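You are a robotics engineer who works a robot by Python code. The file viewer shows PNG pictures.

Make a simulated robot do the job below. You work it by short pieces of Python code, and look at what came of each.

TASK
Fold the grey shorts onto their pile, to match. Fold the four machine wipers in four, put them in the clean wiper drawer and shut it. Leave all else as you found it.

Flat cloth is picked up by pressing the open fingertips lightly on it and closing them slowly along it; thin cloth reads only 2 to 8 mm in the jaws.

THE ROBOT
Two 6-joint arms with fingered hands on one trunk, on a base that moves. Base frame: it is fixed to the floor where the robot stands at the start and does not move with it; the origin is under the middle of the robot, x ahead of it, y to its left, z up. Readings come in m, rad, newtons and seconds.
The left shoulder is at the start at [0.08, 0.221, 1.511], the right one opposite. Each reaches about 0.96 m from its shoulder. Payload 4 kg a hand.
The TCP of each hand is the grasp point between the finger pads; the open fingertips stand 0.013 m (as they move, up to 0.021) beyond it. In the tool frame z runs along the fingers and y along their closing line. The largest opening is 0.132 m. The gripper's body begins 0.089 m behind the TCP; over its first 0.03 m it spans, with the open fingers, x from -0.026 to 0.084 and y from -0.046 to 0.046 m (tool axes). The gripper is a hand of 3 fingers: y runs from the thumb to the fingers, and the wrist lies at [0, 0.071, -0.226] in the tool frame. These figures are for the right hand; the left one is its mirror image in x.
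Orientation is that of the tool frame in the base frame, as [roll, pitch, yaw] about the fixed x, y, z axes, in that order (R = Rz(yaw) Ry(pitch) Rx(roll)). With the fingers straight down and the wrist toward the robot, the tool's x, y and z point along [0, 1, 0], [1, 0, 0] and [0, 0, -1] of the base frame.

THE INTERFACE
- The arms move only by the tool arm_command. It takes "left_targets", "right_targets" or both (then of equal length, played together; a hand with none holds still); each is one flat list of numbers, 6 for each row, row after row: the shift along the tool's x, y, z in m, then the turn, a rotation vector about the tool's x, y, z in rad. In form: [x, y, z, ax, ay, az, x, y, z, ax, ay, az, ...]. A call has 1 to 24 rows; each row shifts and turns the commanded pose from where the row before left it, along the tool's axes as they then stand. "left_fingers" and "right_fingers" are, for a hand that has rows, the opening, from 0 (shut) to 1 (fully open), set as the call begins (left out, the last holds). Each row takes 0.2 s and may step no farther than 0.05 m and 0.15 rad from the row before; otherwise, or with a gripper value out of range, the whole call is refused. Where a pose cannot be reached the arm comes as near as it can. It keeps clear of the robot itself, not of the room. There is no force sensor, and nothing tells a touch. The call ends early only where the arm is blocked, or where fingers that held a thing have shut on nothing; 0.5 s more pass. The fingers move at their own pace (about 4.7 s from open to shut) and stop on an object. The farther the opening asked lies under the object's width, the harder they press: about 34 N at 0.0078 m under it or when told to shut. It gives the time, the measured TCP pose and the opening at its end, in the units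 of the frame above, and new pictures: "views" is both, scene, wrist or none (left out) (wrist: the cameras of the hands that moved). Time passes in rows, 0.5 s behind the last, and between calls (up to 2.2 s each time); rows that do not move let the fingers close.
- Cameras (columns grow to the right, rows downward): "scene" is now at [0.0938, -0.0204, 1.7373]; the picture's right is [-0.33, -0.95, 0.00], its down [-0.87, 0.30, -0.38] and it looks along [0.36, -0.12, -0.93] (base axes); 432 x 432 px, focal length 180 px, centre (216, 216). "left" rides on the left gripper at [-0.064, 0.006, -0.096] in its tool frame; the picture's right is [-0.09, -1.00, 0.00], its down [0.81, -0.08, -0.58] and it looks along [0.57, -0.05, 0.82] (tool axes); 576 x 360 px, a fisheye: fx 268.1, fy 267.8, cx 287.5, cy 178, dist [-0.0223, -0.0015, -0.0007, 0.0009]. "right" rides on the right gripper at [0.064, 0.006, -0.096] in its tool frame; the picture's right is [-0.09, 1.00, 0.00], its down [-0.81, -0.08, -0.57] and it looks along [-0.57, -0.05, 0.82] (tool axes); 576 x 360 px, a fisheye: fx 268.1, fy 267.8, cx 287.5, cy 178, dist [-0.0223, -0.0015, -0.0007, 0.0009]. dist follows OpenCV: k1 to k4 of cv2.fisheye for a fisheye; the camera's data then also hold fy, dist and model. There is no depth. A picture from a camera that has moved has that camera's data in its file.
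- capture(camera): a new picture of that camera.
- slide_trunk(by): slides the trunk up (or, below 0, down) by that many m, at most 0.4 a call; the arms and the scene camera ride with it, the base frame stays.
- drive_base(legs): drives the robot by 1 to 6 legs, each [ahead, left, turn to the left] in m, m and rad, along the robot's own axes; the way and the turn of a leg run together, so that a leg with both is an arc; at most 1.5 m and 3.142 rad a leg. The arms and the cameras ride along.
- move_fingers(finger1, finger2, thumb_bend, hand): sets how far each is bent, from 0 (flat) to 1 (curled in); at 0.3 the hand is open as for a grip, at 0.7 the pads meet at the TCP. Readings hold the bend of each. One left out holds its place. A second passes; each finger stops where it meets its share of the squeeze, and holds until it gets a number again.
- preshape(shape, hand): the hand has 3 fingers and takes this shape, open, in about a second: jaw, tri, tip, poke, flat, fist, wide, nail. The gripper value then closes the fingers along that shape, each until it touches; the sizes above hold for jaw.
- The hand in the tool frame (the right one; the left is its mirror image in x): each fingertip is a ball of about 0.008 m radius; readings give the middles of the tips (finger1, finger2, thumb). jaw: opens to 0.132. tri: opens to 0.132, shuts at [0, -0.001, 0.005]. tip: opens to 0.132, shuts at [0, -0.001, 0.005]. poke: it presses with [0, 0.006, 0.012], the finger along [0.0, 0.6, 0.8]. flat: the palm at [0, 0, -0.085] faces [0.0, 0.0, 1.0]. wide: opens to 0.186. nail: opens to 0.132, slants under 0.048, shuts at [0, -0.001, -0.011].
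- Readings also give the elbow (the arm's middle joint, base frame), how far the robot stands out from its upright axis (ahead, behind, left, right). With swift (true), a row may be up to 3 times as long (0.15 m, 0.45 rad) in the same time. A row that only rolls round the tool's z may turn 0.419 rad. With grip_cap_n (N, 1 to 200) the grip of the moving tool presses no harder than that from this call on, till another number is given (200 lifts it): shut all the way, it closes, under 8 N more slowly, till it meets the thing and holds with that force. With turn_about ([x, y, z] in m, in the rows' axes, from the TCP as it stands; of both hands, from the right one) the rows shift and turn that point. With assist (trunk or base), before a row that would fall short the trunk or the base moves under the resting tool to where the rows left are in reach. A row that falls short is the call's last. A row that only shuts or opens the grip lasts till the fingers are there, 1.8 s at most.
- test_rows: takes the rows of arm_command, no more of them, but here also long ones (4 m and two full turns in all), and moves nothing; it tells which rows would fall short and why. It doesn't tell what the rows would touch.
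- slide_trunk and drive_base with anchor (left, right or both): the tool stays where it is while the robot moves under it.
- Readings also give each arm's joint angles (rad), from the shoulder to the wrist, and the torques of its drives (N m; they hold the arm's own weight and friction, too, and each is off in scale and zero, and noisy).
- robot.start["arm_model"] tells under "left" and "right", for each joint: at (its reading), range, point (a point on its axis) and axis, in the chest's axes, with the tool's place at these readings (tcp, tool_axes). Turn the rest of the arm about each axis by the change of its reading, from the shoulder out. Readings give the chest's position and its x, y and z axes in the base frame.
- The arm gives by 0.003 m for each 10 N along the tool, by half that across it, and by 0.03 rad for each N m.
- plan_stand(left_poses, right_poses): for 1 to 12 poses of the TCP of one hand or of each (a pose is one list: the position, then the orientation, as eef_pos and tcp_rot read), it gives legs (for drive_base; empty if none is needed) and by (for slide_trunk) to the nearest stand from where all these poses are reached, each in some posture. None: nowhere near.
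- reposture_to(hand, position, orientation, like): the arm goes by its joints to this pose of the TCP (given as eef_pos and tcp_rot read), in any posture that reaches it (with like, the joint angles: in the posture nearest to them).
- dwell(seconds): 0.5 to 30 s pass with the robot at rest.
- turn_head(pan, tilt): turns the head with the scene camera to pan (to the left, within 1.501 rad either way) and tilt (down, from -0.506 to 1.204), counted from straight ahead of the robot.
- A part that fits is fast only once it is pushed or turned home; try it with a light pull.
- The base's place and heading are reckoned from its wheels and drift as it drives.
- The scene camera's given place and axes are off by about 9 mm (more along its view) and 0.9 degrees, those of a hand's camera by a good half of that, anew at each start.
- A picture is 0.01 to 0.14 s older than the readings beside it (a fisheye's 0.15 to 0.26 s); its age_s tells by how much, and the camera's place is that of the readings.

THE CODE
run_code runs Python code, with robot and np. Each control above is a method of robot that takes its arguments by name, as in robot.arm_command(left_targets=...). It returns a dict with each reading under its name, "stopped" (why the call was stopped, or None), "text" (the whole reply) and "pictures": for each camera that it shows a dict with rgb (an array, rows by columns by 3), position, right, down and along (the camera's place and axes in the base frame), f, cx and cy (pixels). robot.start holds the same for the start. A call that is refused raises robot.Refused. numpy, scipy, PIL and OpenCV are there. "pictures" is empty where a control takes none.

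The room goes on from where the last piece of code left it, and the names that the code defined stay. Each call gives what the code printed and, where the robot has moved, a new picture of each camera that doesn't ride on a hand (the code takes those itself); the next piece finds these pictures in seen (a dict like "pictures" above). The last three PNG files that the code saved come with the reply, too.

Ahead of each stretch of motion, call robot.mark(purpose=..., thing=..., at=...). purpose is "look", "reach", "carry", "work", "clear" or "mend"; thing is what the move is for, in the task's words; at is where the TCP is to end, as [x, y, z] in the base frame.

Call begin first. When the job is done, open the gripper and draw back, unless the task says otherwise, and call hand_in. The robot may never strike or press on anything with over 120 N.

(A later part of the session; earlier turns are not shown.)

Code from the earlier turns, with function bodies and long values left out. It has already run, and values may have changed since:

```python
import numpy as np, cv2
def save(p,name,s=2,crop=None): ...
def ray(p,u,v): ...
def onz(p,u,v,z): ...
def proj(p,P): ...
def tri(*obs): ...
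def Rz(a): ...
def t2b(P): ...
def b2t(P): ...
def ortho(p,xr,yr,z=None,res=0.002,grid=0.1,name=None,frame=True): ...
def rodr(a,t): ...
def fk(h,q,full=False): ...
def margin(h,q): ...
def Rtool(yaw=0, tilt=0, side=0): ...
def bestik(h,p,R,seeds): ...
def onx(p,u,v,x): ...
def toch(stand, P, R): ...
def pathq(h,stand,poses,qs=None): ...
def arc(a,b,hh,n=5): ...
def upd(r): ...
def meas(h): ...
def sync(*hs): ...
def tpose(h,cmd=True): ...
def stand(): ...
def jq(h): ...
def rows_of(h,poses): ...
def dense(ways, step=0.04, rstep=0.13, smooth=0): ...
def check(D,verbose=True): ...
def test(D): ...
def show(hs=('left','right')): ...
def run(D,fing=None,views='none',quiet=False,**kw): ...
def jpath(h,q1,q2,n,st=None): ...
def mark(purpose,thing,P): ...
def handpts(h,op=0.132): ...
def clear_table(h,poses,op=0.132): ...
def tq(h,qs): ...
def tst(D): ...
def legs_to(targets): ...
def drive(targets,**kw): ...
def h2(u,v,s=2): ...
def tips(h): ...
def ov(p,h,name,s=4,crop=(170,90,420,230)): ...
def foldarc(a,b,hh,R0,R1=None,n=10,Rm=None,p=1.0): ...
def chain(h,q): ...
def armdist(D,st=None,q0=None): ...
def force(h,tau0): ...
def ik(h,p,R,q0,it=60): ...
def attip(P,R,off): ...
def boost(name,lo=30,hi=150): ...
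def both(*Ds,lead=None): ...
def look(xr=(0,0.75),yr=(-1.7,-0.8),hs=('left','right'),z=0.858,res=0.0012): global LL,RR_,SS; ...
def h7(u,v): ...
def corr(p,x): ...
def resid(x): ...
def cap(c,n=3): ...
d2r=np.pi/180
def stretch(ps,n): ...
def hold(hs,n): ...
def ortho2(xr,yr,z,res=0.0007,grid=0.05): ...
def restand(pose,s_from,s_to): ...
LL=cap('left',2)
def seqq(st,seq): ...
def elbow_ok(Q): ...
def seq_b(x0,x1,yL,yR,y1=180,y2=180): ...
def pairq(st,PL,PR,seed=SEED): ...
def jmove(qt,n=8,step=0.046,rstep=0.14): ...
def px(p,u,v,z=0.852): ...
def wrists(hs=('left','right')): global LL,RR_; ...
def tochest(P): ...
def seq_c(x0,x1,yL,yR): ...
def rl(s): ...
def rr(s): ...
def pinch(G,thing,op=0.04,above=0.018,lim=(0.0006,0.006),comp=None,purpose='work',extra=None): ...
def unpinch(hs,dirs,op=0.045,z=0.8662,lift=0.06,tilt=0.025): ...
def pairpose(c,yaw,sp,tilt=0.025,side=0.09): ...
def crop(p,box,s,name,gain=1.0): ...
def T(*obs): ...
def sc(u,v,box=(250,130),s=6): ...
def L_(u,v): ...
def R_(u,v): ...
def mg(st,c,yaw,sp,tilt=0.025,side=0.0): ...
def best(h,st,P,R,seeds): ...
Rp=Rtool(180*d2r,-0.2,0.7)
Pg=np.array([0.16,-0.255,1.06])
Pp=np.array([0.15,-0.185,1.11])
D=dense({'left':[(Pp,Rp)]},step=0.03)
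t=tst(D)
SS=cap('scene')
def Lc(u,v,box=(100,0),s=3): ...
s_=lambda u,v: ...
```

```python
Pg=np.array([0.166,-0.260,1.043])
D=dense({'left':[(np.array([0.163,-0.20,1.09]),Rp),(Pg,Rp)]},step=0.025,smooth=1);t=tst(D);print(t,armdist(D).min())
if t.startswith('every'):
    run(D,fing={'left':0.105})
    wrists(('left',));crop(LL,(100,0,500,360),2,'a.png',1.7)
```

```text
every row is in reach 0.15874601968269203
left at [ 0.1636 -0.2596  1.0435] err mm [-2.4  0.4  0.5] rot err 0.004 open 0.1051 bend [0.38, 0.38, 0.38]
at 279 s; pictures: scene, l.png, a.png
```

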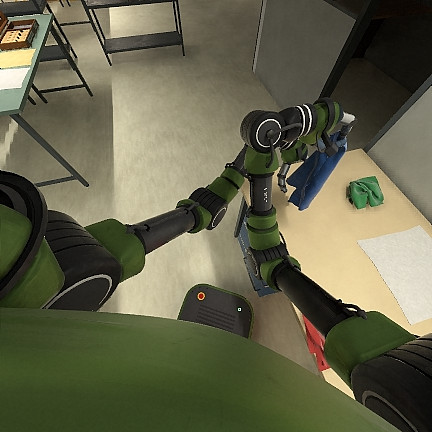

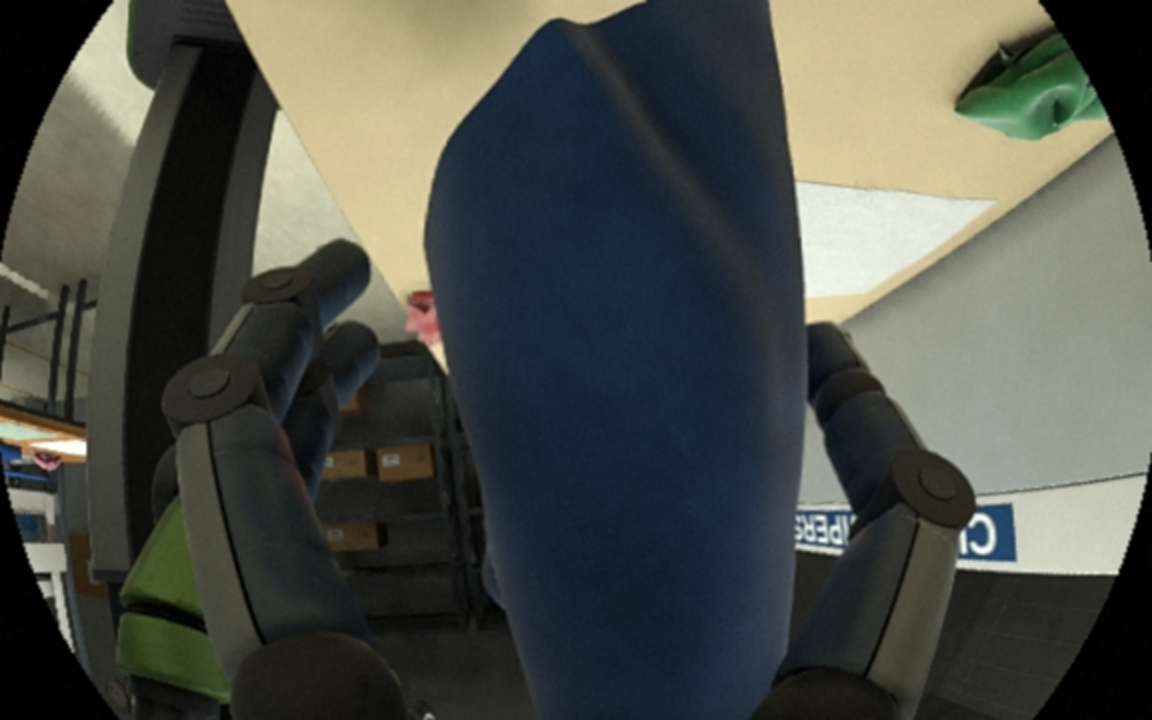

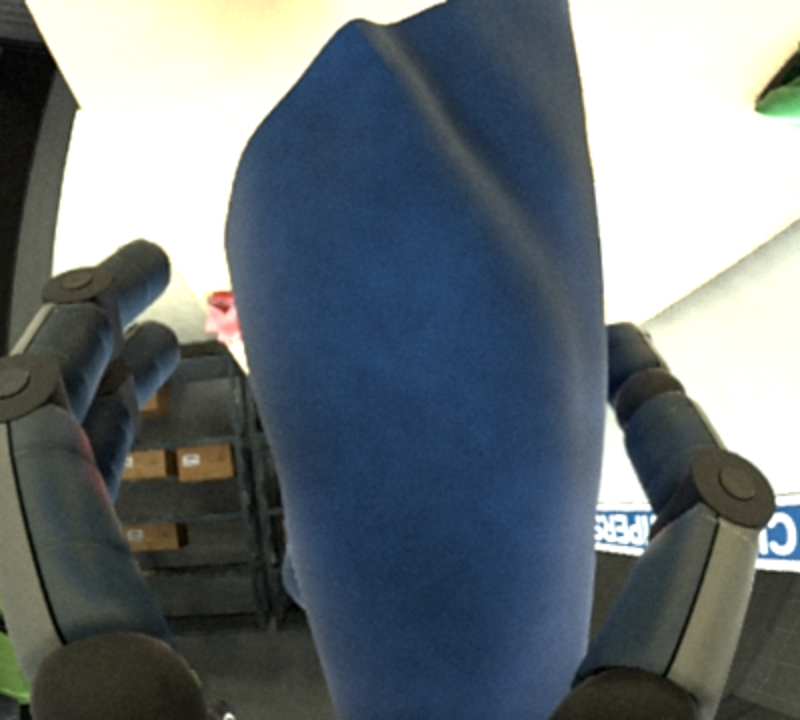

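```python
run(hold(['left'],12),fing={'left':0})
print(np.linalg.norm(tpose('left')[0]-tpose('right')[0]))
PL,PR=pairpose((0.09,-0.31,1.20),188*d2r,0.21,tilt=-0.75,side=0.1)
PLm=(np.array([0.12,-0.20,1.11]),Rtool(184*d2r,-0.45,0.45));PRm=(np.array([0.125,-0.35,1.25]),Rtool(180*d2r,-0.85,-0.1))
D=dense({'left':[PLm,PL],'right':[PRm,PR]},step=0.03,smooth=1);check(D);t=tst(D);print(t,armdist(D).min(),[round(float(np.linalg.norm(a[0]-b[0])),3) for a,b in zip(D['left'],D['right'])])
if t.startswith('every'): run(D)
wrists();SS=cap('scene');crop(SS,(220,100,380,260),5,'s.png',1.3)
```

```text
left at [ 0.1635 -0.2596  1.0435] err mm [-2.5  0.4  0.5] rot err 0.004 open 0.0 bend [0.71, 0.71, 0.7]
0.235966099260042
left 8 rows, min margin 0.139 at 7, max dq 0.15 end q [-0.27  0.47  0.    2.1   0.69 -1.24  2.86]
right 8 rows, min margin -0.007 at 7, max dq 0.07 end q [-0.65  0.21  0.    2.57 -1.38 -1.63 -2.73]
right hand would fall short: row 8 (row 8: joint 3 at its end (1 is at the shoulder); short by 0.008 m and 0.017 rad; the last pose is in reach with the trunk moved by 0. 0.17694761173295231 [0.219, 0.208, 0.204, 0.202, 0.194, 0.193, 0.198, 0.21]
at 285 s; pictures: scene, l.png, r.png, s.png
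```

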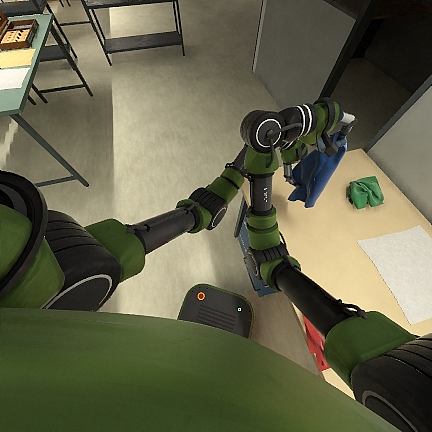

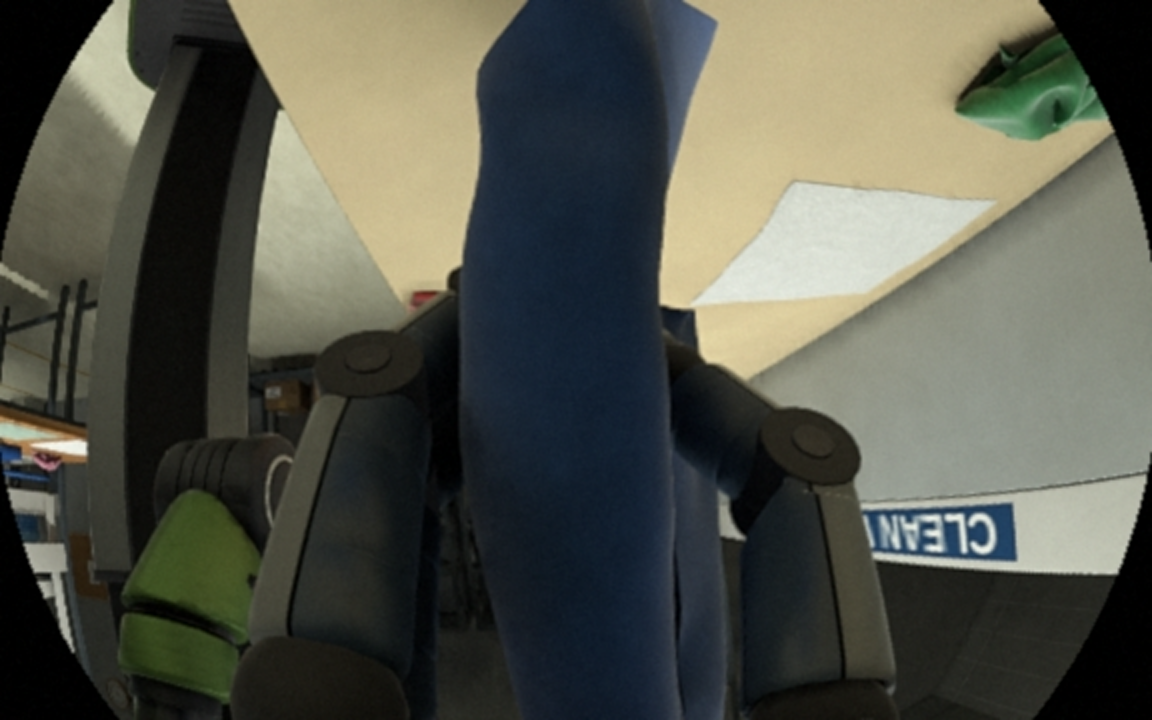

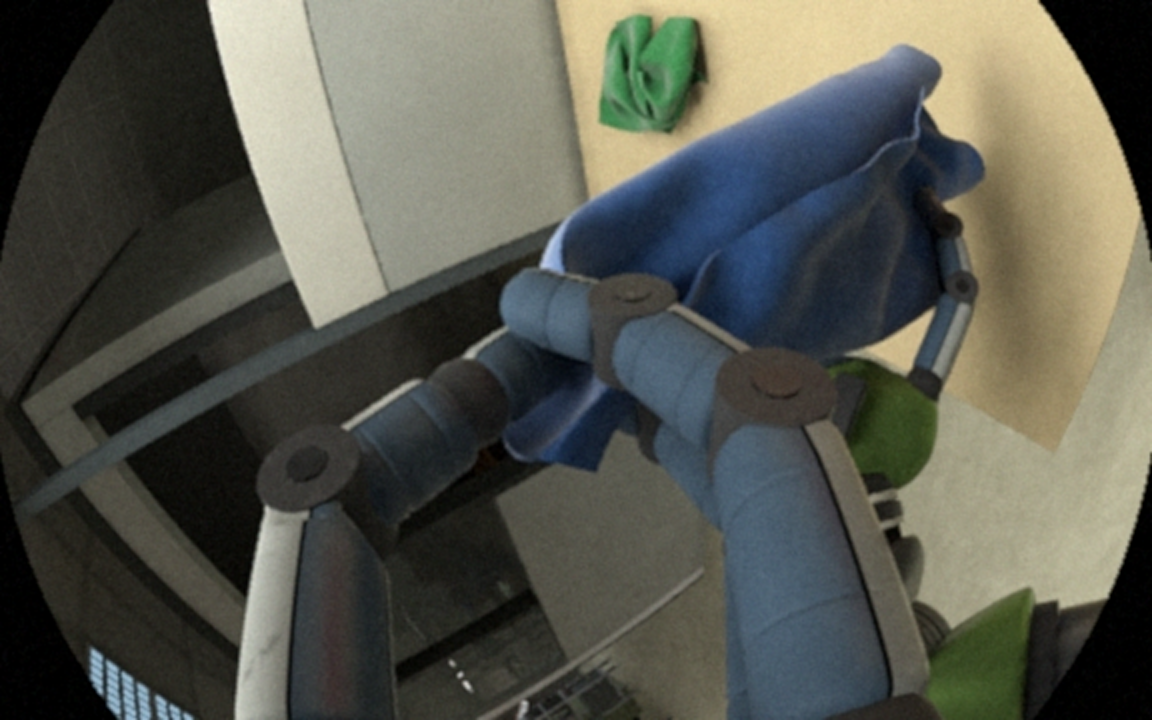

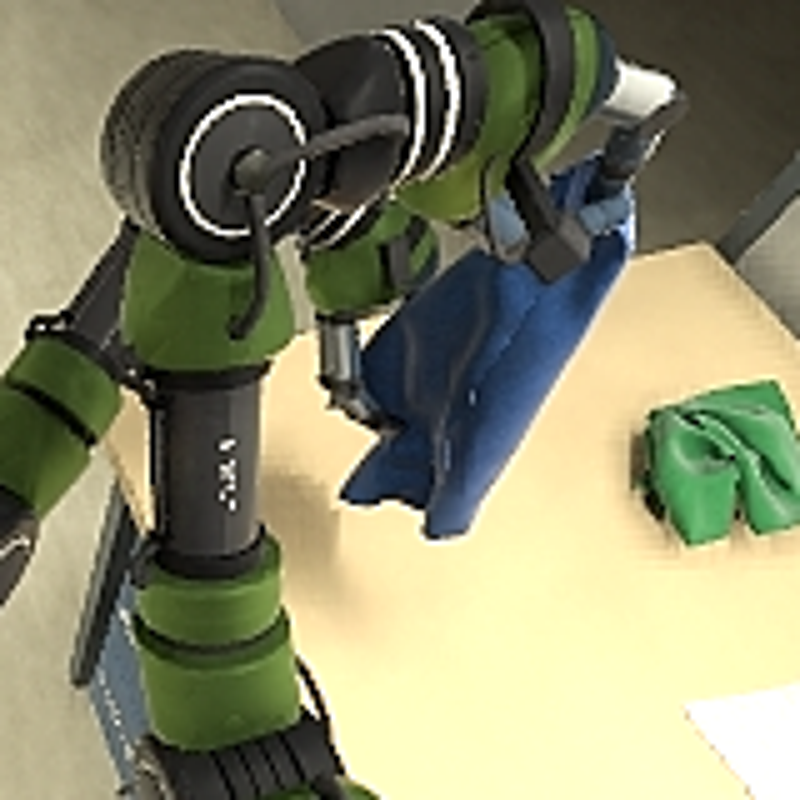

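```python
PL,PR=pairpose((0.11,-0.265,1.20),190*d2r,0.228,tilt=-0.7,side=0.1)
PLm=(np.array([0.125,-0.17,1.11]),Rtool(186*d2r,-0.45,0.45));PRm=(np.array([0.135,-0.335,1.245]),Rtool(180*d2r,-0.85,-0.1))
D=dense({'left':[PLm,PL],'right':[PRm,PR]},step=0.03,smooth=1);check(D);t=tst(D);print(t,armdist(D).min(),[round(float(np.linalg.norm(a[0]-b[0])),3) for a,b in zip(D['left'],D['right'])])
if t.startswith('every'): run(D)
wrists();SS=cap('scene');crop(SS,(220,100,380,260),5,'s.png',1.3)
```

```text
left 8 rows, min margin 0.174 at 7, max dq 0.13 end q [-0.22  0.57  0.    1.94  0.7  -1.25  2.83]
right 8 rows, min margin 0.072 at 7, max dq 0.08 end q [-0.53  0.29  0.    2.49 -1.22 -1.63 -2.73]
every row is in reach 0.17548102792724474 [0.221, 0.211, 0.208, 0.212, 0.208, 0.207, 0.214, 0.228]
left at [ 0.088  -0.154   1.2012] err mm [-2.2 -1.3  1.2] rot err 0.003 open 0.0 bend [0.71, 0.71, 0.7]
right at [ 0.1273 -0.378   1.1987] err mm [-2.4 -0.7 -1.3] rot err 0.006 open 0.0 bend [0.76, 0.72, 0.69]
at 289 s; pictures: scene, l.png, r.png, s.png
```

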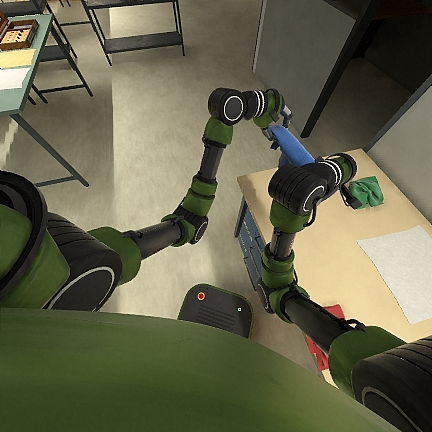

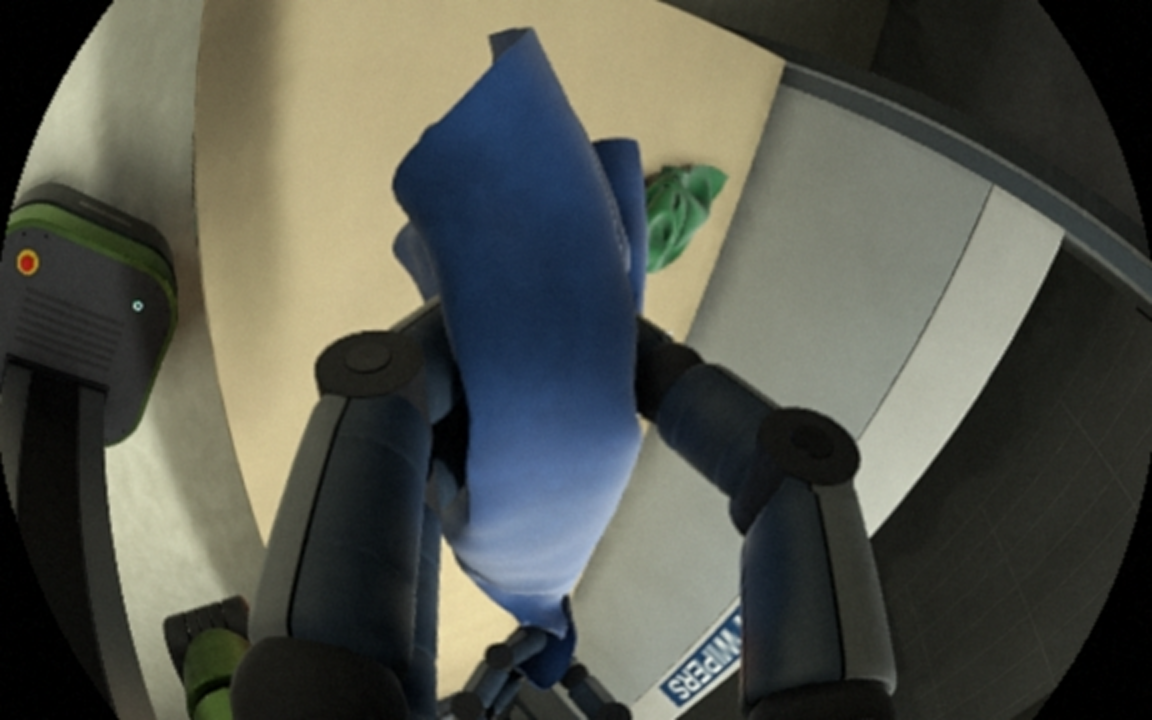

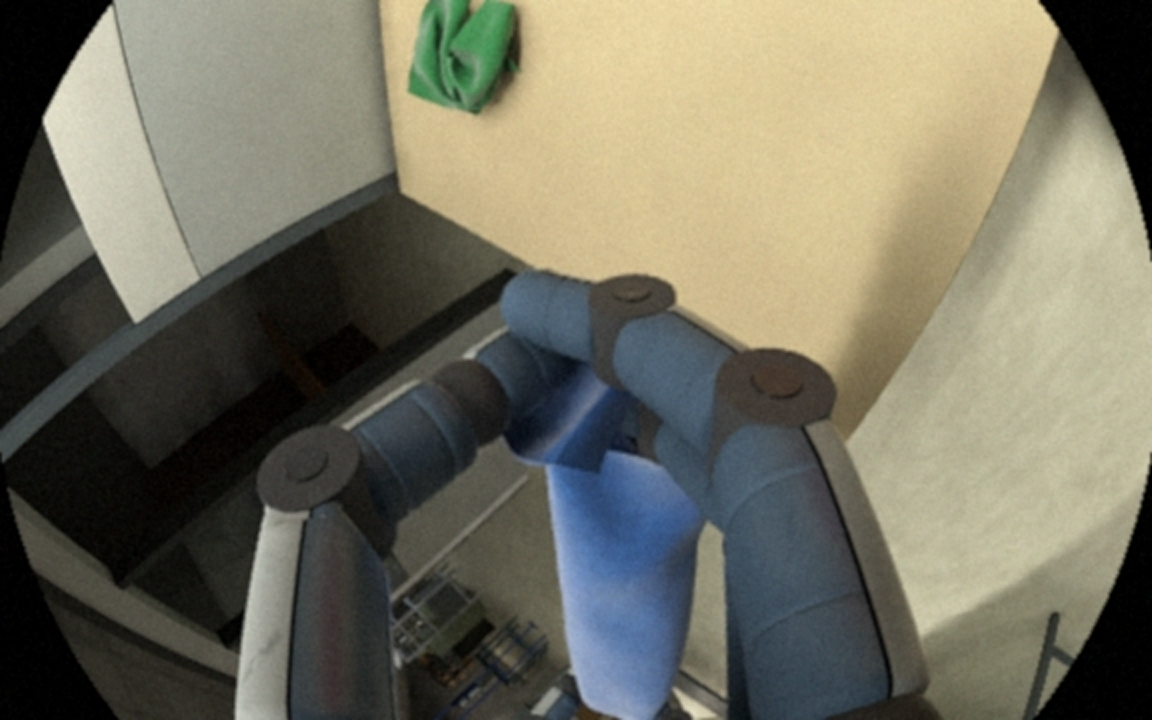

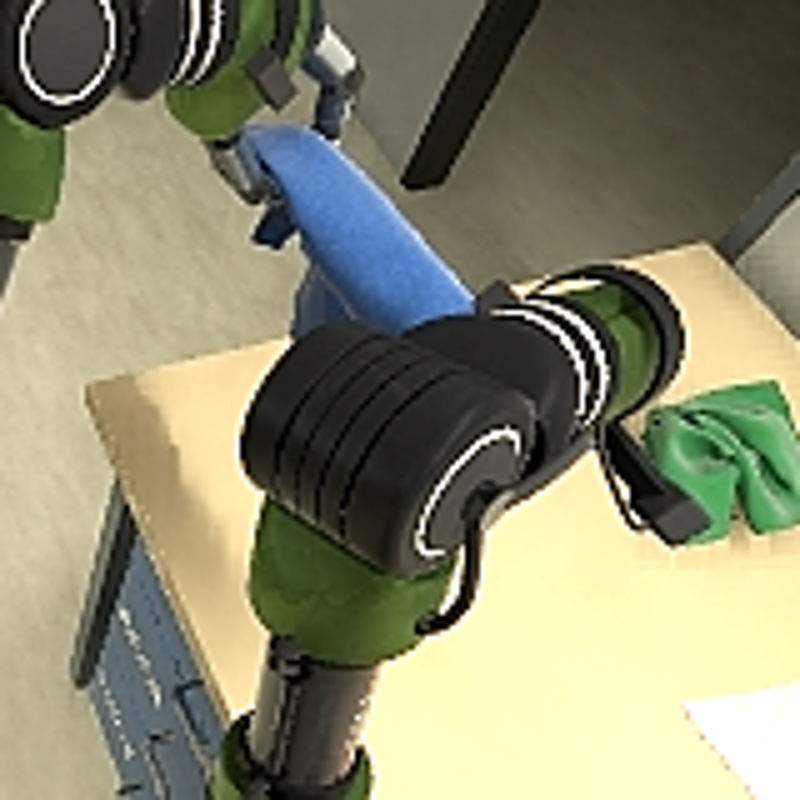

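```python
def pw(seq,sp,side=0.1):
    W={'left':[],'right':[]}
    for c,yaw,tl in seq:
        a,b=pairpose(c,yaw*d2r,sp,tilt=tl,side=side);W['left'].append(a);W['right'].append(b)
    return W
def go(D,fing=None,dmin=0.0,**kw):
    check(D);t=tst(D);ad=armdist(D).min();print(t,'armdist %.3f'%ad)
    if t.startswith('every') and ad>dmin: return run(D,fing=fing,**kw)
    print('NOT RUN');return {'bad':True}
W=pw([((0.095,-0.27,1.15),190,-0.65),((0.20,-0.30,1.06),188,-0.6),((0.335,-0.345,0.93),186,-0.7)],0.225)
D=dense(W,step=0.03,smooth=1)
mark('mend','blue wiper',(0.335,-0.345,0.93))
go(D)
wrists();look((-0.05,0.6),(-0.75,0.0))
```

```text
left 14 rows, min margin 0.197 at 0, max dq 0.30 end q [-0.56  0.76  0.    0.72  1.33 -0.4   1.84]
right 14 rows, min margin 0.078 at 0, max dq 0.09 end q [ 0.2  -0.13  0.    2.   -0.94 -0.76 -2.16]
every row is in reach armdist 0.225
left at [ 0.3213 -0.2329  0.9311] err mm [-2.   0.2  1.1] rot err 0.005 open 0.0 bend [0.71, 0.71, 0.7]
right at [ 0.3458 -0.4568  0.9305] err mm [-1.   0.1  0.5] rot err 0.010 open 0.0 bend [0.76, 0.72, 0.69]
at 293 s; pictures: scene, l.png, r.png, o.png
```

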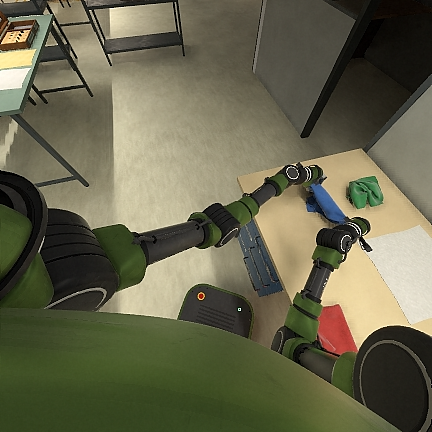

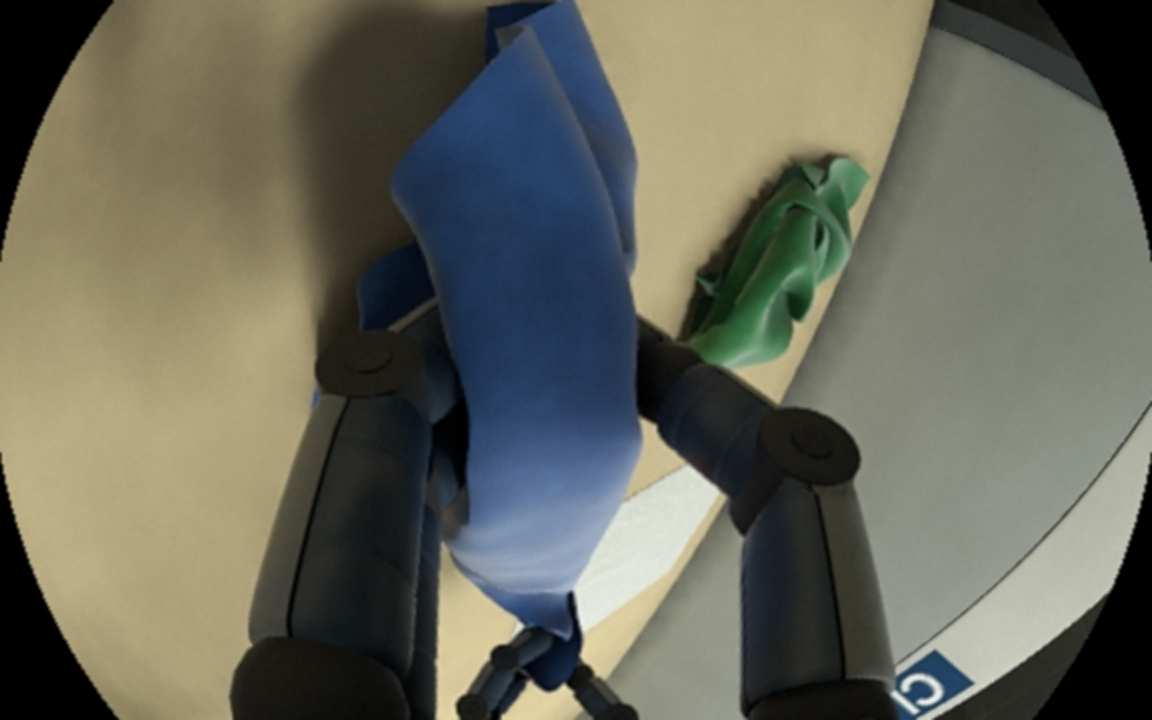

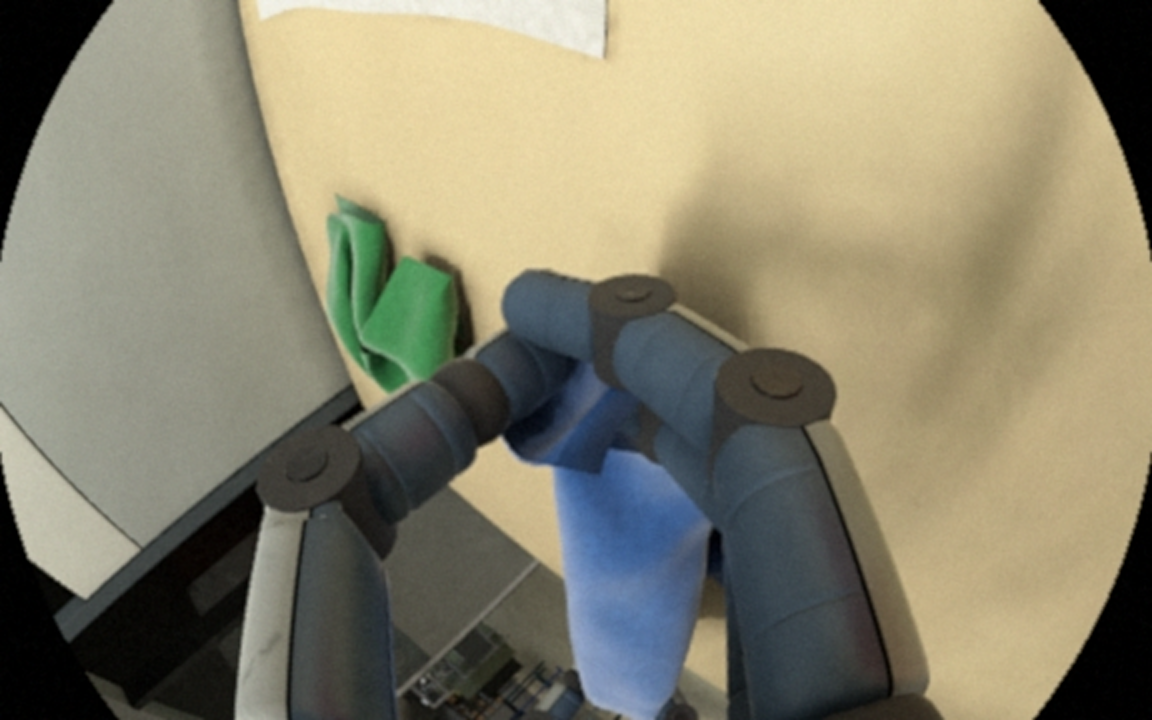

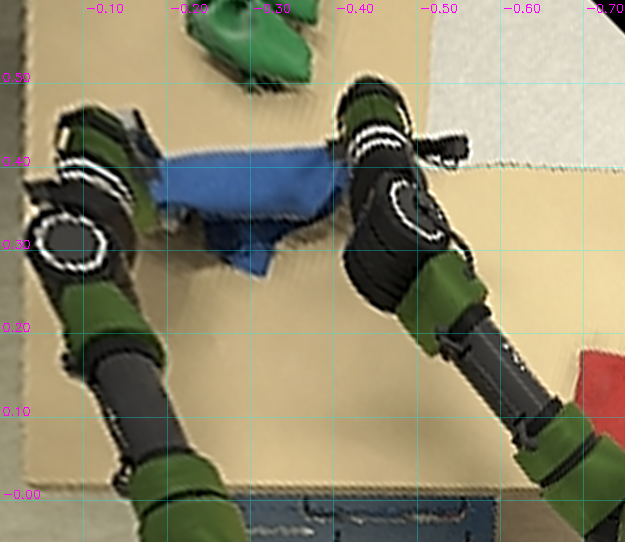

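```python
crop(SS,(290,165,380,245),10,'s.png',1.5);crop(LL,(130,0,370,260),4,'l.png',1.8)
print(px(LL,487,8,0.86),px(LL,575,0,0.88),px(LL,316,398),px(LL,360,280,0.87))
```

```text
[ 0.3353 -0.168   0.86  ] [ 0.3498 -0.1625  0.88  ] [ 0.2817 -0.2964  0.852 ] [ 0.2962 -0.2434  0.87  ]
at 293 s; pictures: s.png, l.png
```

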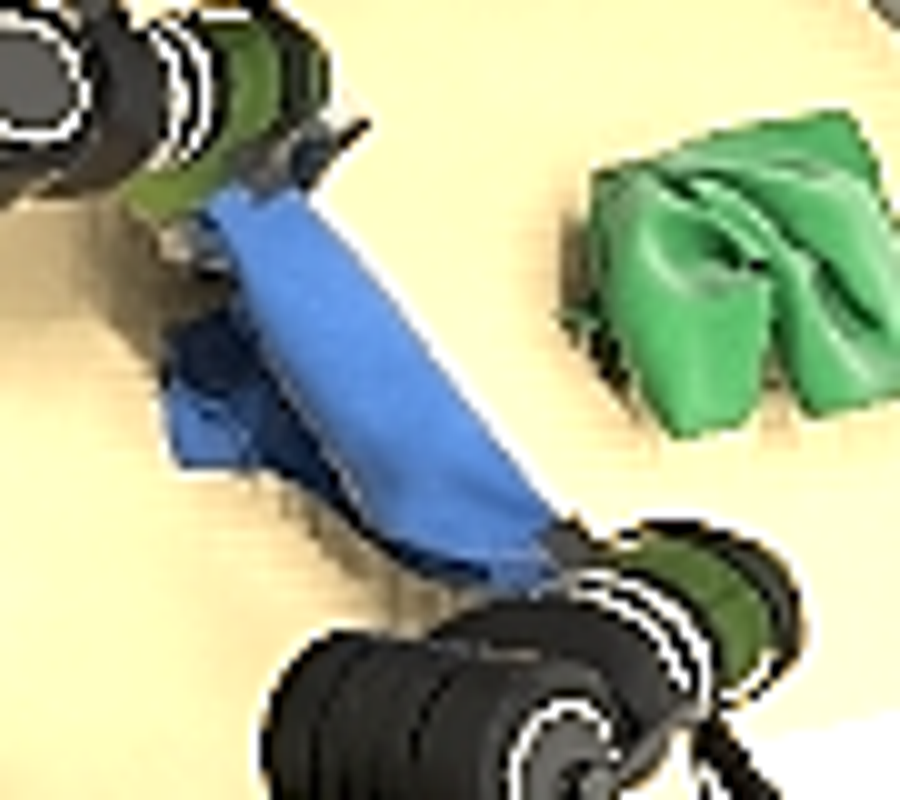

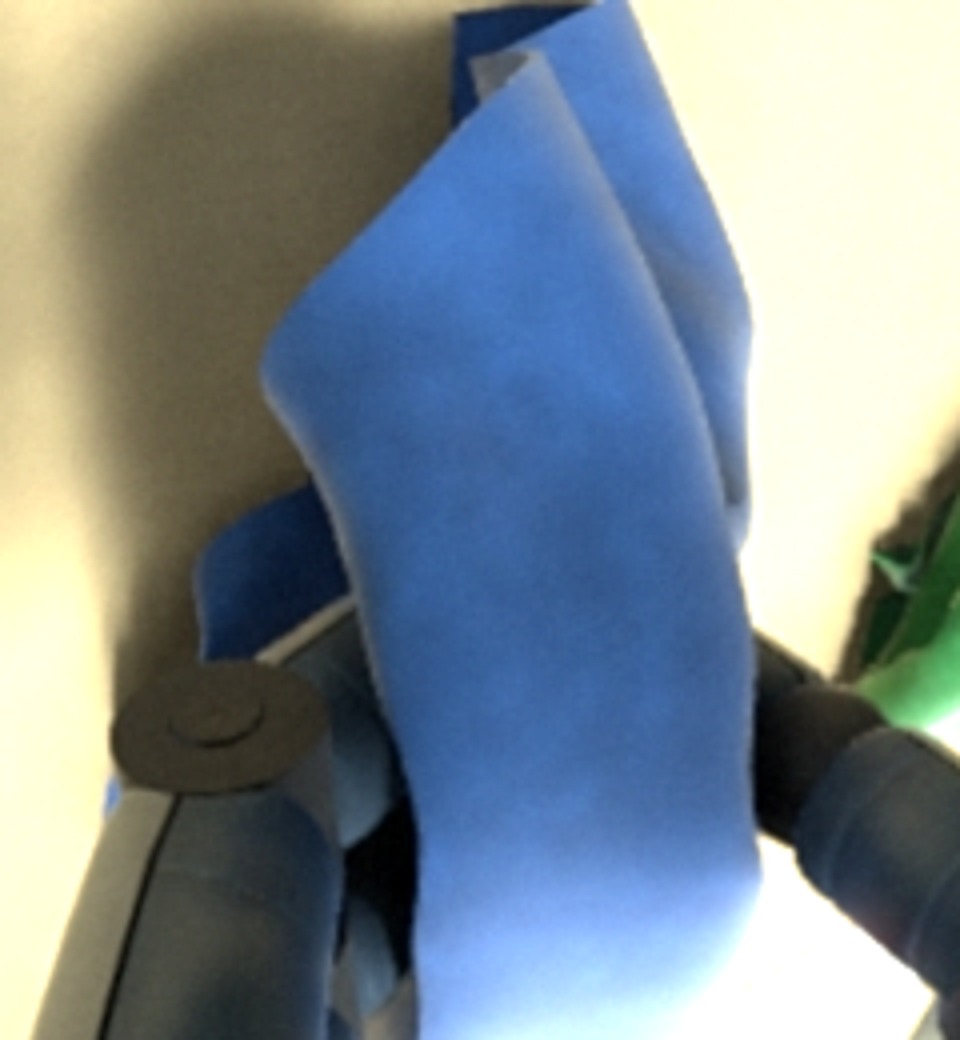

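```python
W=pw([((0.348,-0.445,0.905),186,-0.66)],0.225)
D=dense(W,step=0.025)
mark('mend','blue wiper',(0.348,-0.445,0.905))
go(D)
wrists();SS=cap('scene');crop(SS,(290,175,380,255),10,'s.png',1.5)
```

```text
left 5 rows, min margin 0.716 at 0, max dq 0.07 end q [-0.72  0.7   0.    0.79  1.04 -0.26  2.15]
right 5 rows, min margin 0.495 at 4, max dq 0.09 end q [ 0.49 -0.26  0.    2.07 -0.6  -0.54 -2.46]
every row is in reach armdist 0.225
left at [ 0.3345 -0.3323  0.9062] err mm [-1.7  0.8  1.2] rot err 0.003 open 0.0 bend [0.71, 0.71, 0.7]
right at [ 0.359  -0.5565  0.9056] err mm [-0.8  0.4  0.6] rot err 0.010 open 0.0 bend [0.76, 0.72, 0.69]
at 295 s; pictures: scene, l.png, r.png, s.png
```

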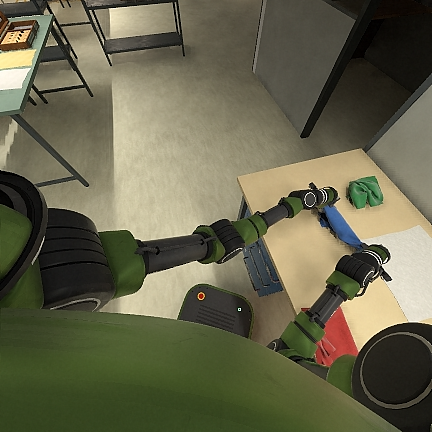

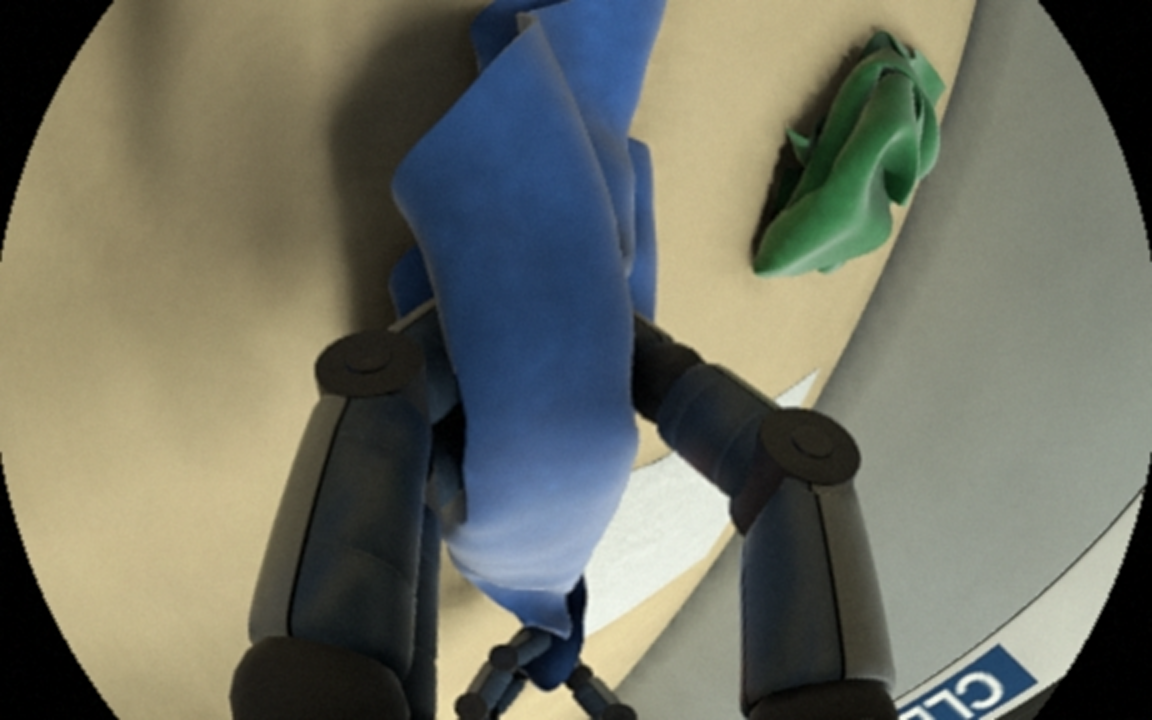

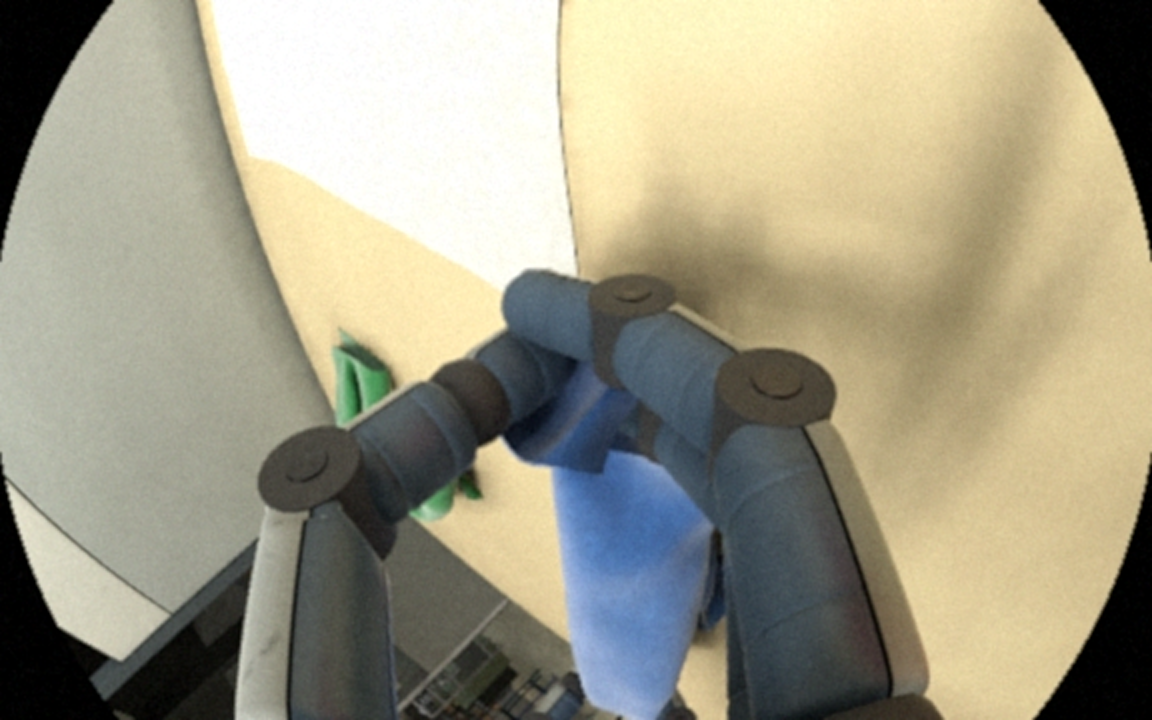

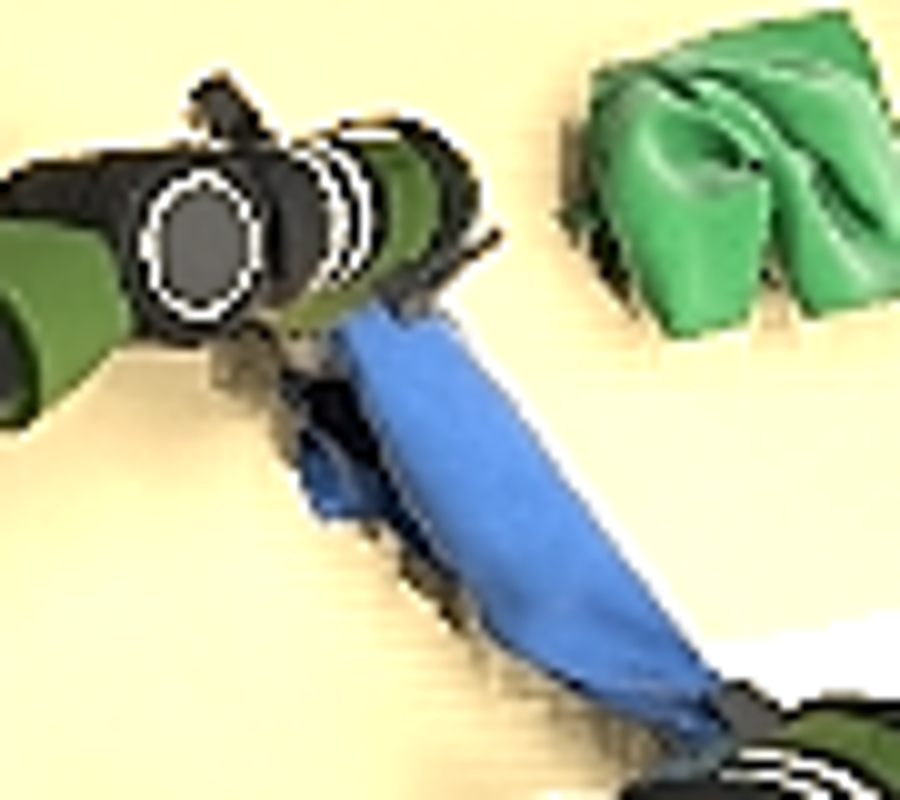

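```python
mark('clear','blue wiper',(0.27,-0.42,1.0))
PL0,RL0=tpose('left');PR0,RR0=tpose('right')
D1=hold(['left','right'],6)
D2=dense({'left':[(PL0+np.array([-0.02,0,0.05]),RL0),(np.array([0.25,-0.30,1.01]),Rtool(180*d2r,-0.4,0))],'right':[(PR0+np.array([-0.02,-0.01,0.05]),RR0),(np.array([0.28,-0.54,1.01]),Rtool(180*d2r,-0.4,0))]},step=0.02,smooth=1)
D={h:D1[h]+D2[h] for h in D1}
go(D,fing={'left':0.06,'right':0.044})
wrists();ortho2((0.22,0.52),(-0.62,-0.16),0.858,res=0.0007)
```

```text
left 14 rows, min margin 0.230 at 13, max dq 0.22 end q [-0.65  0.62  0.    1.38  0.36 -0.96  2.77]
right 14 rows, min margin 0.168 at 13, max dq 0.15 end q [ 0.23 -0.09  0.    2.4  -0.66 -1.39 -2.6 ]
every row is in reach armdist 0.225
left at [ 0.2487 -0.2998  1.0108] err mm [-1.3  0.2  0.8] rot err 0.008 open 0.0598 bend [0.52, 0.52, 0.52]
right at [ 0.2791 -0.54    1.0102] err mm [-0.9 -0.   0.2] rot err 0.006 open 0.0449 bend [0.57, 0.56, 0.57]
at 300 s; pictures: scene, l.png, r.png, o2.png
```

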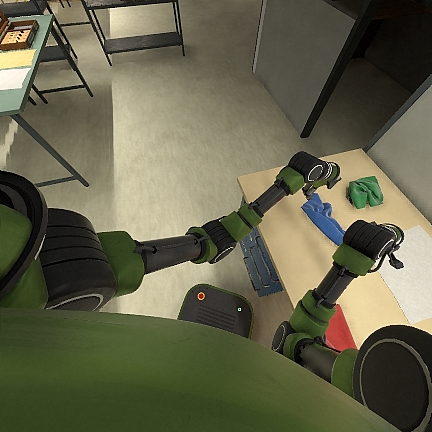

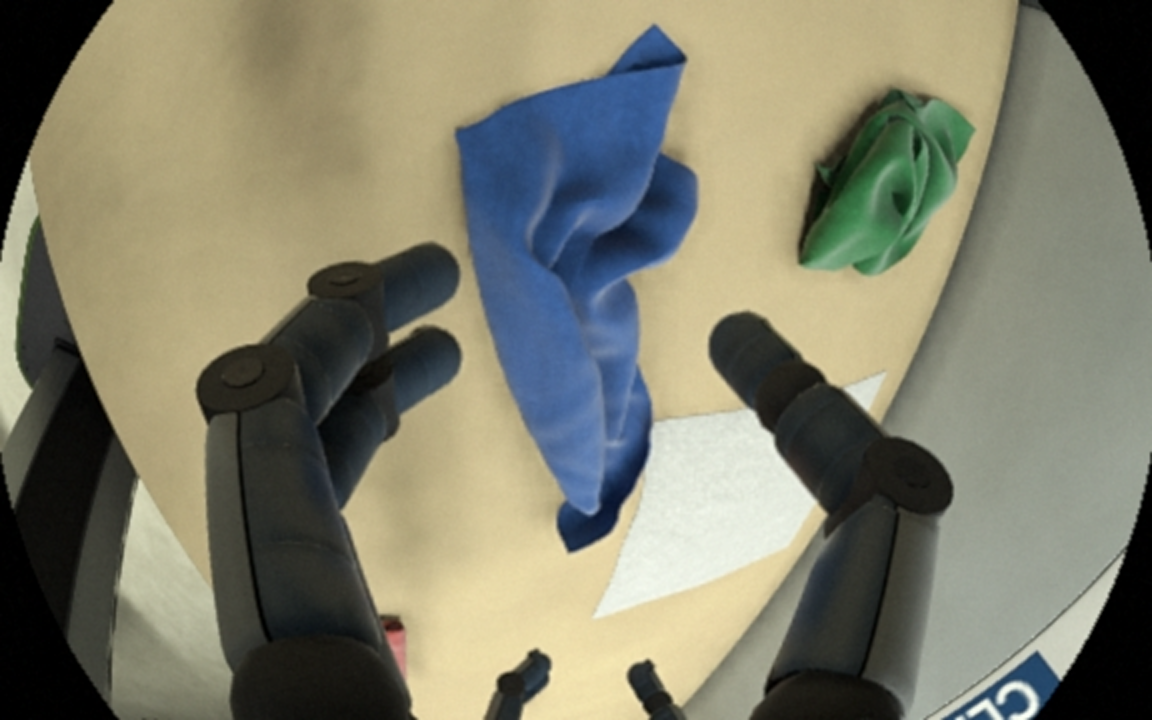

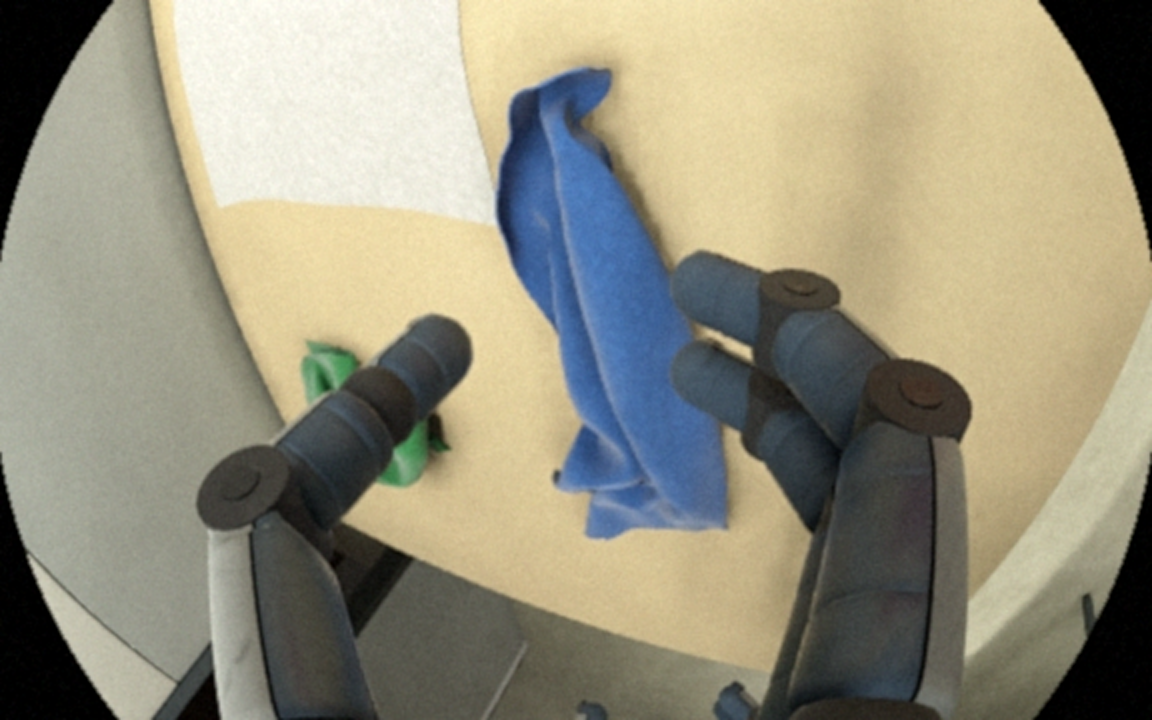

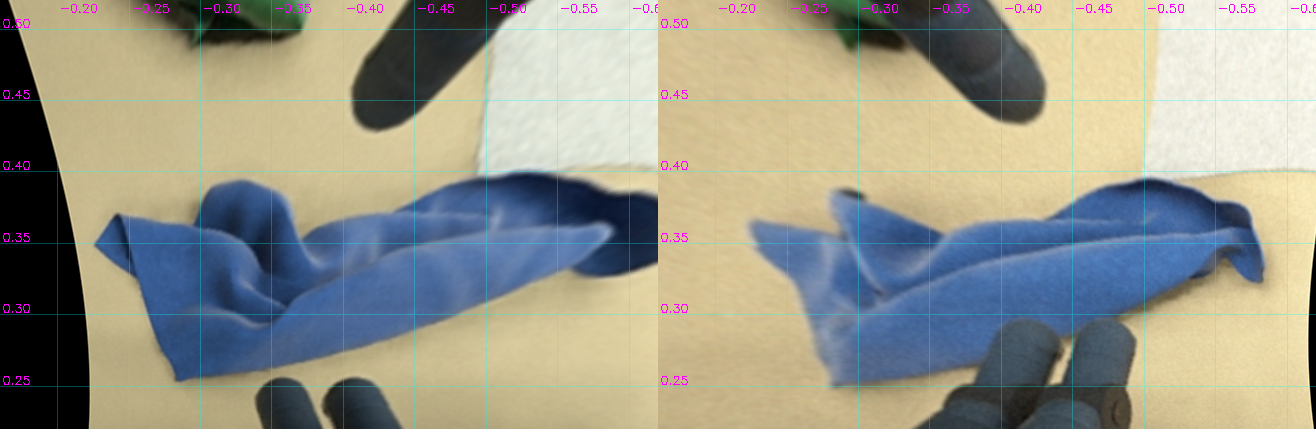

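```python
import itertools
def PP(c,yaw,sp,tilt=0.025,side=0.0): return pairpose(c,yaw*d2r,sp,tilt,side)
def score(st,groups):
    # groups: list of lists of alternative pose pairs
    out=[]
    for g in groups:
        b=(-1,None)
        for i,pp in enumerate(g):
            o=pairq(st,*pp)
            if o is not None and o[1]>0.075:
                m=min(o[0],0.6*min(o[2]['left'][3],o[2]['right'][3])-0.15)
                if m>b[0]: b=(float(m),i)
        if b[1] is None: return -1,out
        out.append((round(b[0],2),b[1]))
    return min(o[0] for o in out),out
V=np.array([0.279,-0.305,0.864]);C=np.array([0.345,-0.555,0.864])
groups=[[((V,Rtool(y*d2r,0.025)),(C,Rtool(y*d2r,0.025))) for y in (165,178)],
 [PP((0.10,-0.35,1.17),y,0.29,-0.6) for y in (170,182)],
 [PP((0.36,-0.35,0.90),y,0.29,-0.5) for y in (170,182)],
 [PP((0.165,-0.28,0.8625),155,0.27)],
 [PP((0.12,-0.33,1.17),y,0.27,-0.6) for y in (160,175)],
 [PP((0.29,-0.33,0.99),y,0.27,-0.2) for y in (160,175)],
 [PP((0.17,-0.33,0.866),y,0.27) for y in (160,175)]]
res=[]
for x,y,a in itertools.product((-0.31,-0.36),(-0.62,-0.56,-0.5,-0.44),(0.3,0.45,0.6,0.75)):
    s,o=score((x,y,a,1.365),groups);res.append((s,x,y,a,o))
for r in sorted(res,key=lambda r:-r[0])[:8]: print(r)
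```

```text
(0.17, -0.36, -0.62, 0.3, [(0.33, 0), (0.19, 0), (0.41, 0), (0.28, 0), (0.17, 0), (0.37, 0), (0.34, 1)])
(0.17, -0.36, -0.62, 0.45, [(0.35, 0), (0.18, 0), (0.44, 1), (0.24, 0), (0.17, 1), (0.33, 0), (0.34, 1)])
(0.16, -0.31, -0.62, 0.45, [(0.33, 0), (0.16, 0), (0.46, 0), (0.16, 0), (0.16, 1), (0.29, 1), (0.35, 1)])
(0.14, -0.31, -0.62, 0.3, [(0.32, 0), (0.14, 0), (0.58, 0), (0.21, 0), (0.14, 1), (0.29, 0), (0.37, 1)])
(0.1, -0.36, -0.56, 0.3, [(0.22, 0), (0.1, 0), (0.48, 0), (0.28, 0), (0.18, 0), (0.38, 0), (0.36, 0)])
(0.09, -0.36, -0.62, 0.6, [(0.27, 0), (0.09, 0), (0.28, 1), (0.2, 0), (0.15, 1), (0.33, 1), (0.35, 1)])
(0.07, -0.31, -0.62, 0.6, [(0.35, 0), (0.07, 0), (0.44, 1), (0.13, 0), (0.11, 1), (0.31, 1), (0.35, 1)])
(0.03, -0.31, -0.56, 0.3, [(0.2, 0), (0.03, 0), (0.59, 0), (0.2, 0), (0.12, 0), (0.3, 0), (0.29, 0)])
at 300 s; pictures: none, as the robot has not moved
```

```python
for s in [(-0.32,-0.66,0.8,1.365),(-0.33,-0.64,0.6,1.365),(-0.34,-0.63,0.45,1.365)]:
    o=pairq(s,tpose('left'),tpose('right'));print(s,None if o is None else (o[0],o[2]['left'].round(2)))
```

```text
(-0.32, -0.66, 0.8, 1.365) (np.float64(0.15015109093964174), array([-0.52,  0.53,  0.  ,  1.54,  0.3 , -1.01,  2.85]))
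(-0.33, -0.64, 0.6, 1.365) (np.float64(0.08035479937133605), array([-0.37,  0.42,  0.  ,  1.71,  0.23, -1.06,  2.92]))
(-0.34, -0.63, 0.45, 1.365) (np.float64(0.05120088333937112), array([-0.24,  0.36,  0.  ,  1.81,  0.21, -1.09,  2.95]))
at 300 s; pictures: none, as the robot has not moved
```

```python
mark('mend','blue wiper',(0.25,-0.30,1.01))
r=drive([(-0.34,-0.63,0.46)],anchor='both');print(r['text'][:300]);show(['left','right'])
wrists();ortho2((0.22,0.45),(-0.62,-0.18),0.858,res=0.0007)
```

```text
stopped None stand [-0.342 -0.63   0.451  1.365]
time_s: 304.5
left_eef_pos: [0.6081, -0.0714, 1.0108]
left_tcp_rot: [-2.74, 0.0, -1.222]
left_opening: 0.0598
left_shape: jaw
left_bend: [0.52, 0.52, 0.52]
left_fingertips: [[-0.0115, 0.0372, 0.0049], [0.012, 0.0387, 0.0057], [0.0005, -0.0388, 0.0043]]
left_joint angles: [-0.253, 0.351, 0.0, 1.834, 
left at [ 0.2506 -0.3048  1.0108] err mm [0. 0. 0.] rot err 0.000 open 0.0598 bend [0.52, 0.52, 0.52]
right at [ 0.2786 -0.5458  1.0104] err mm [0. 0. 0.] rot err 0.000 open 0.0449 bend [0.57, 0.56, 0.57]
at 304 s; pictures: scene, l.png, r.png, o2.png
```

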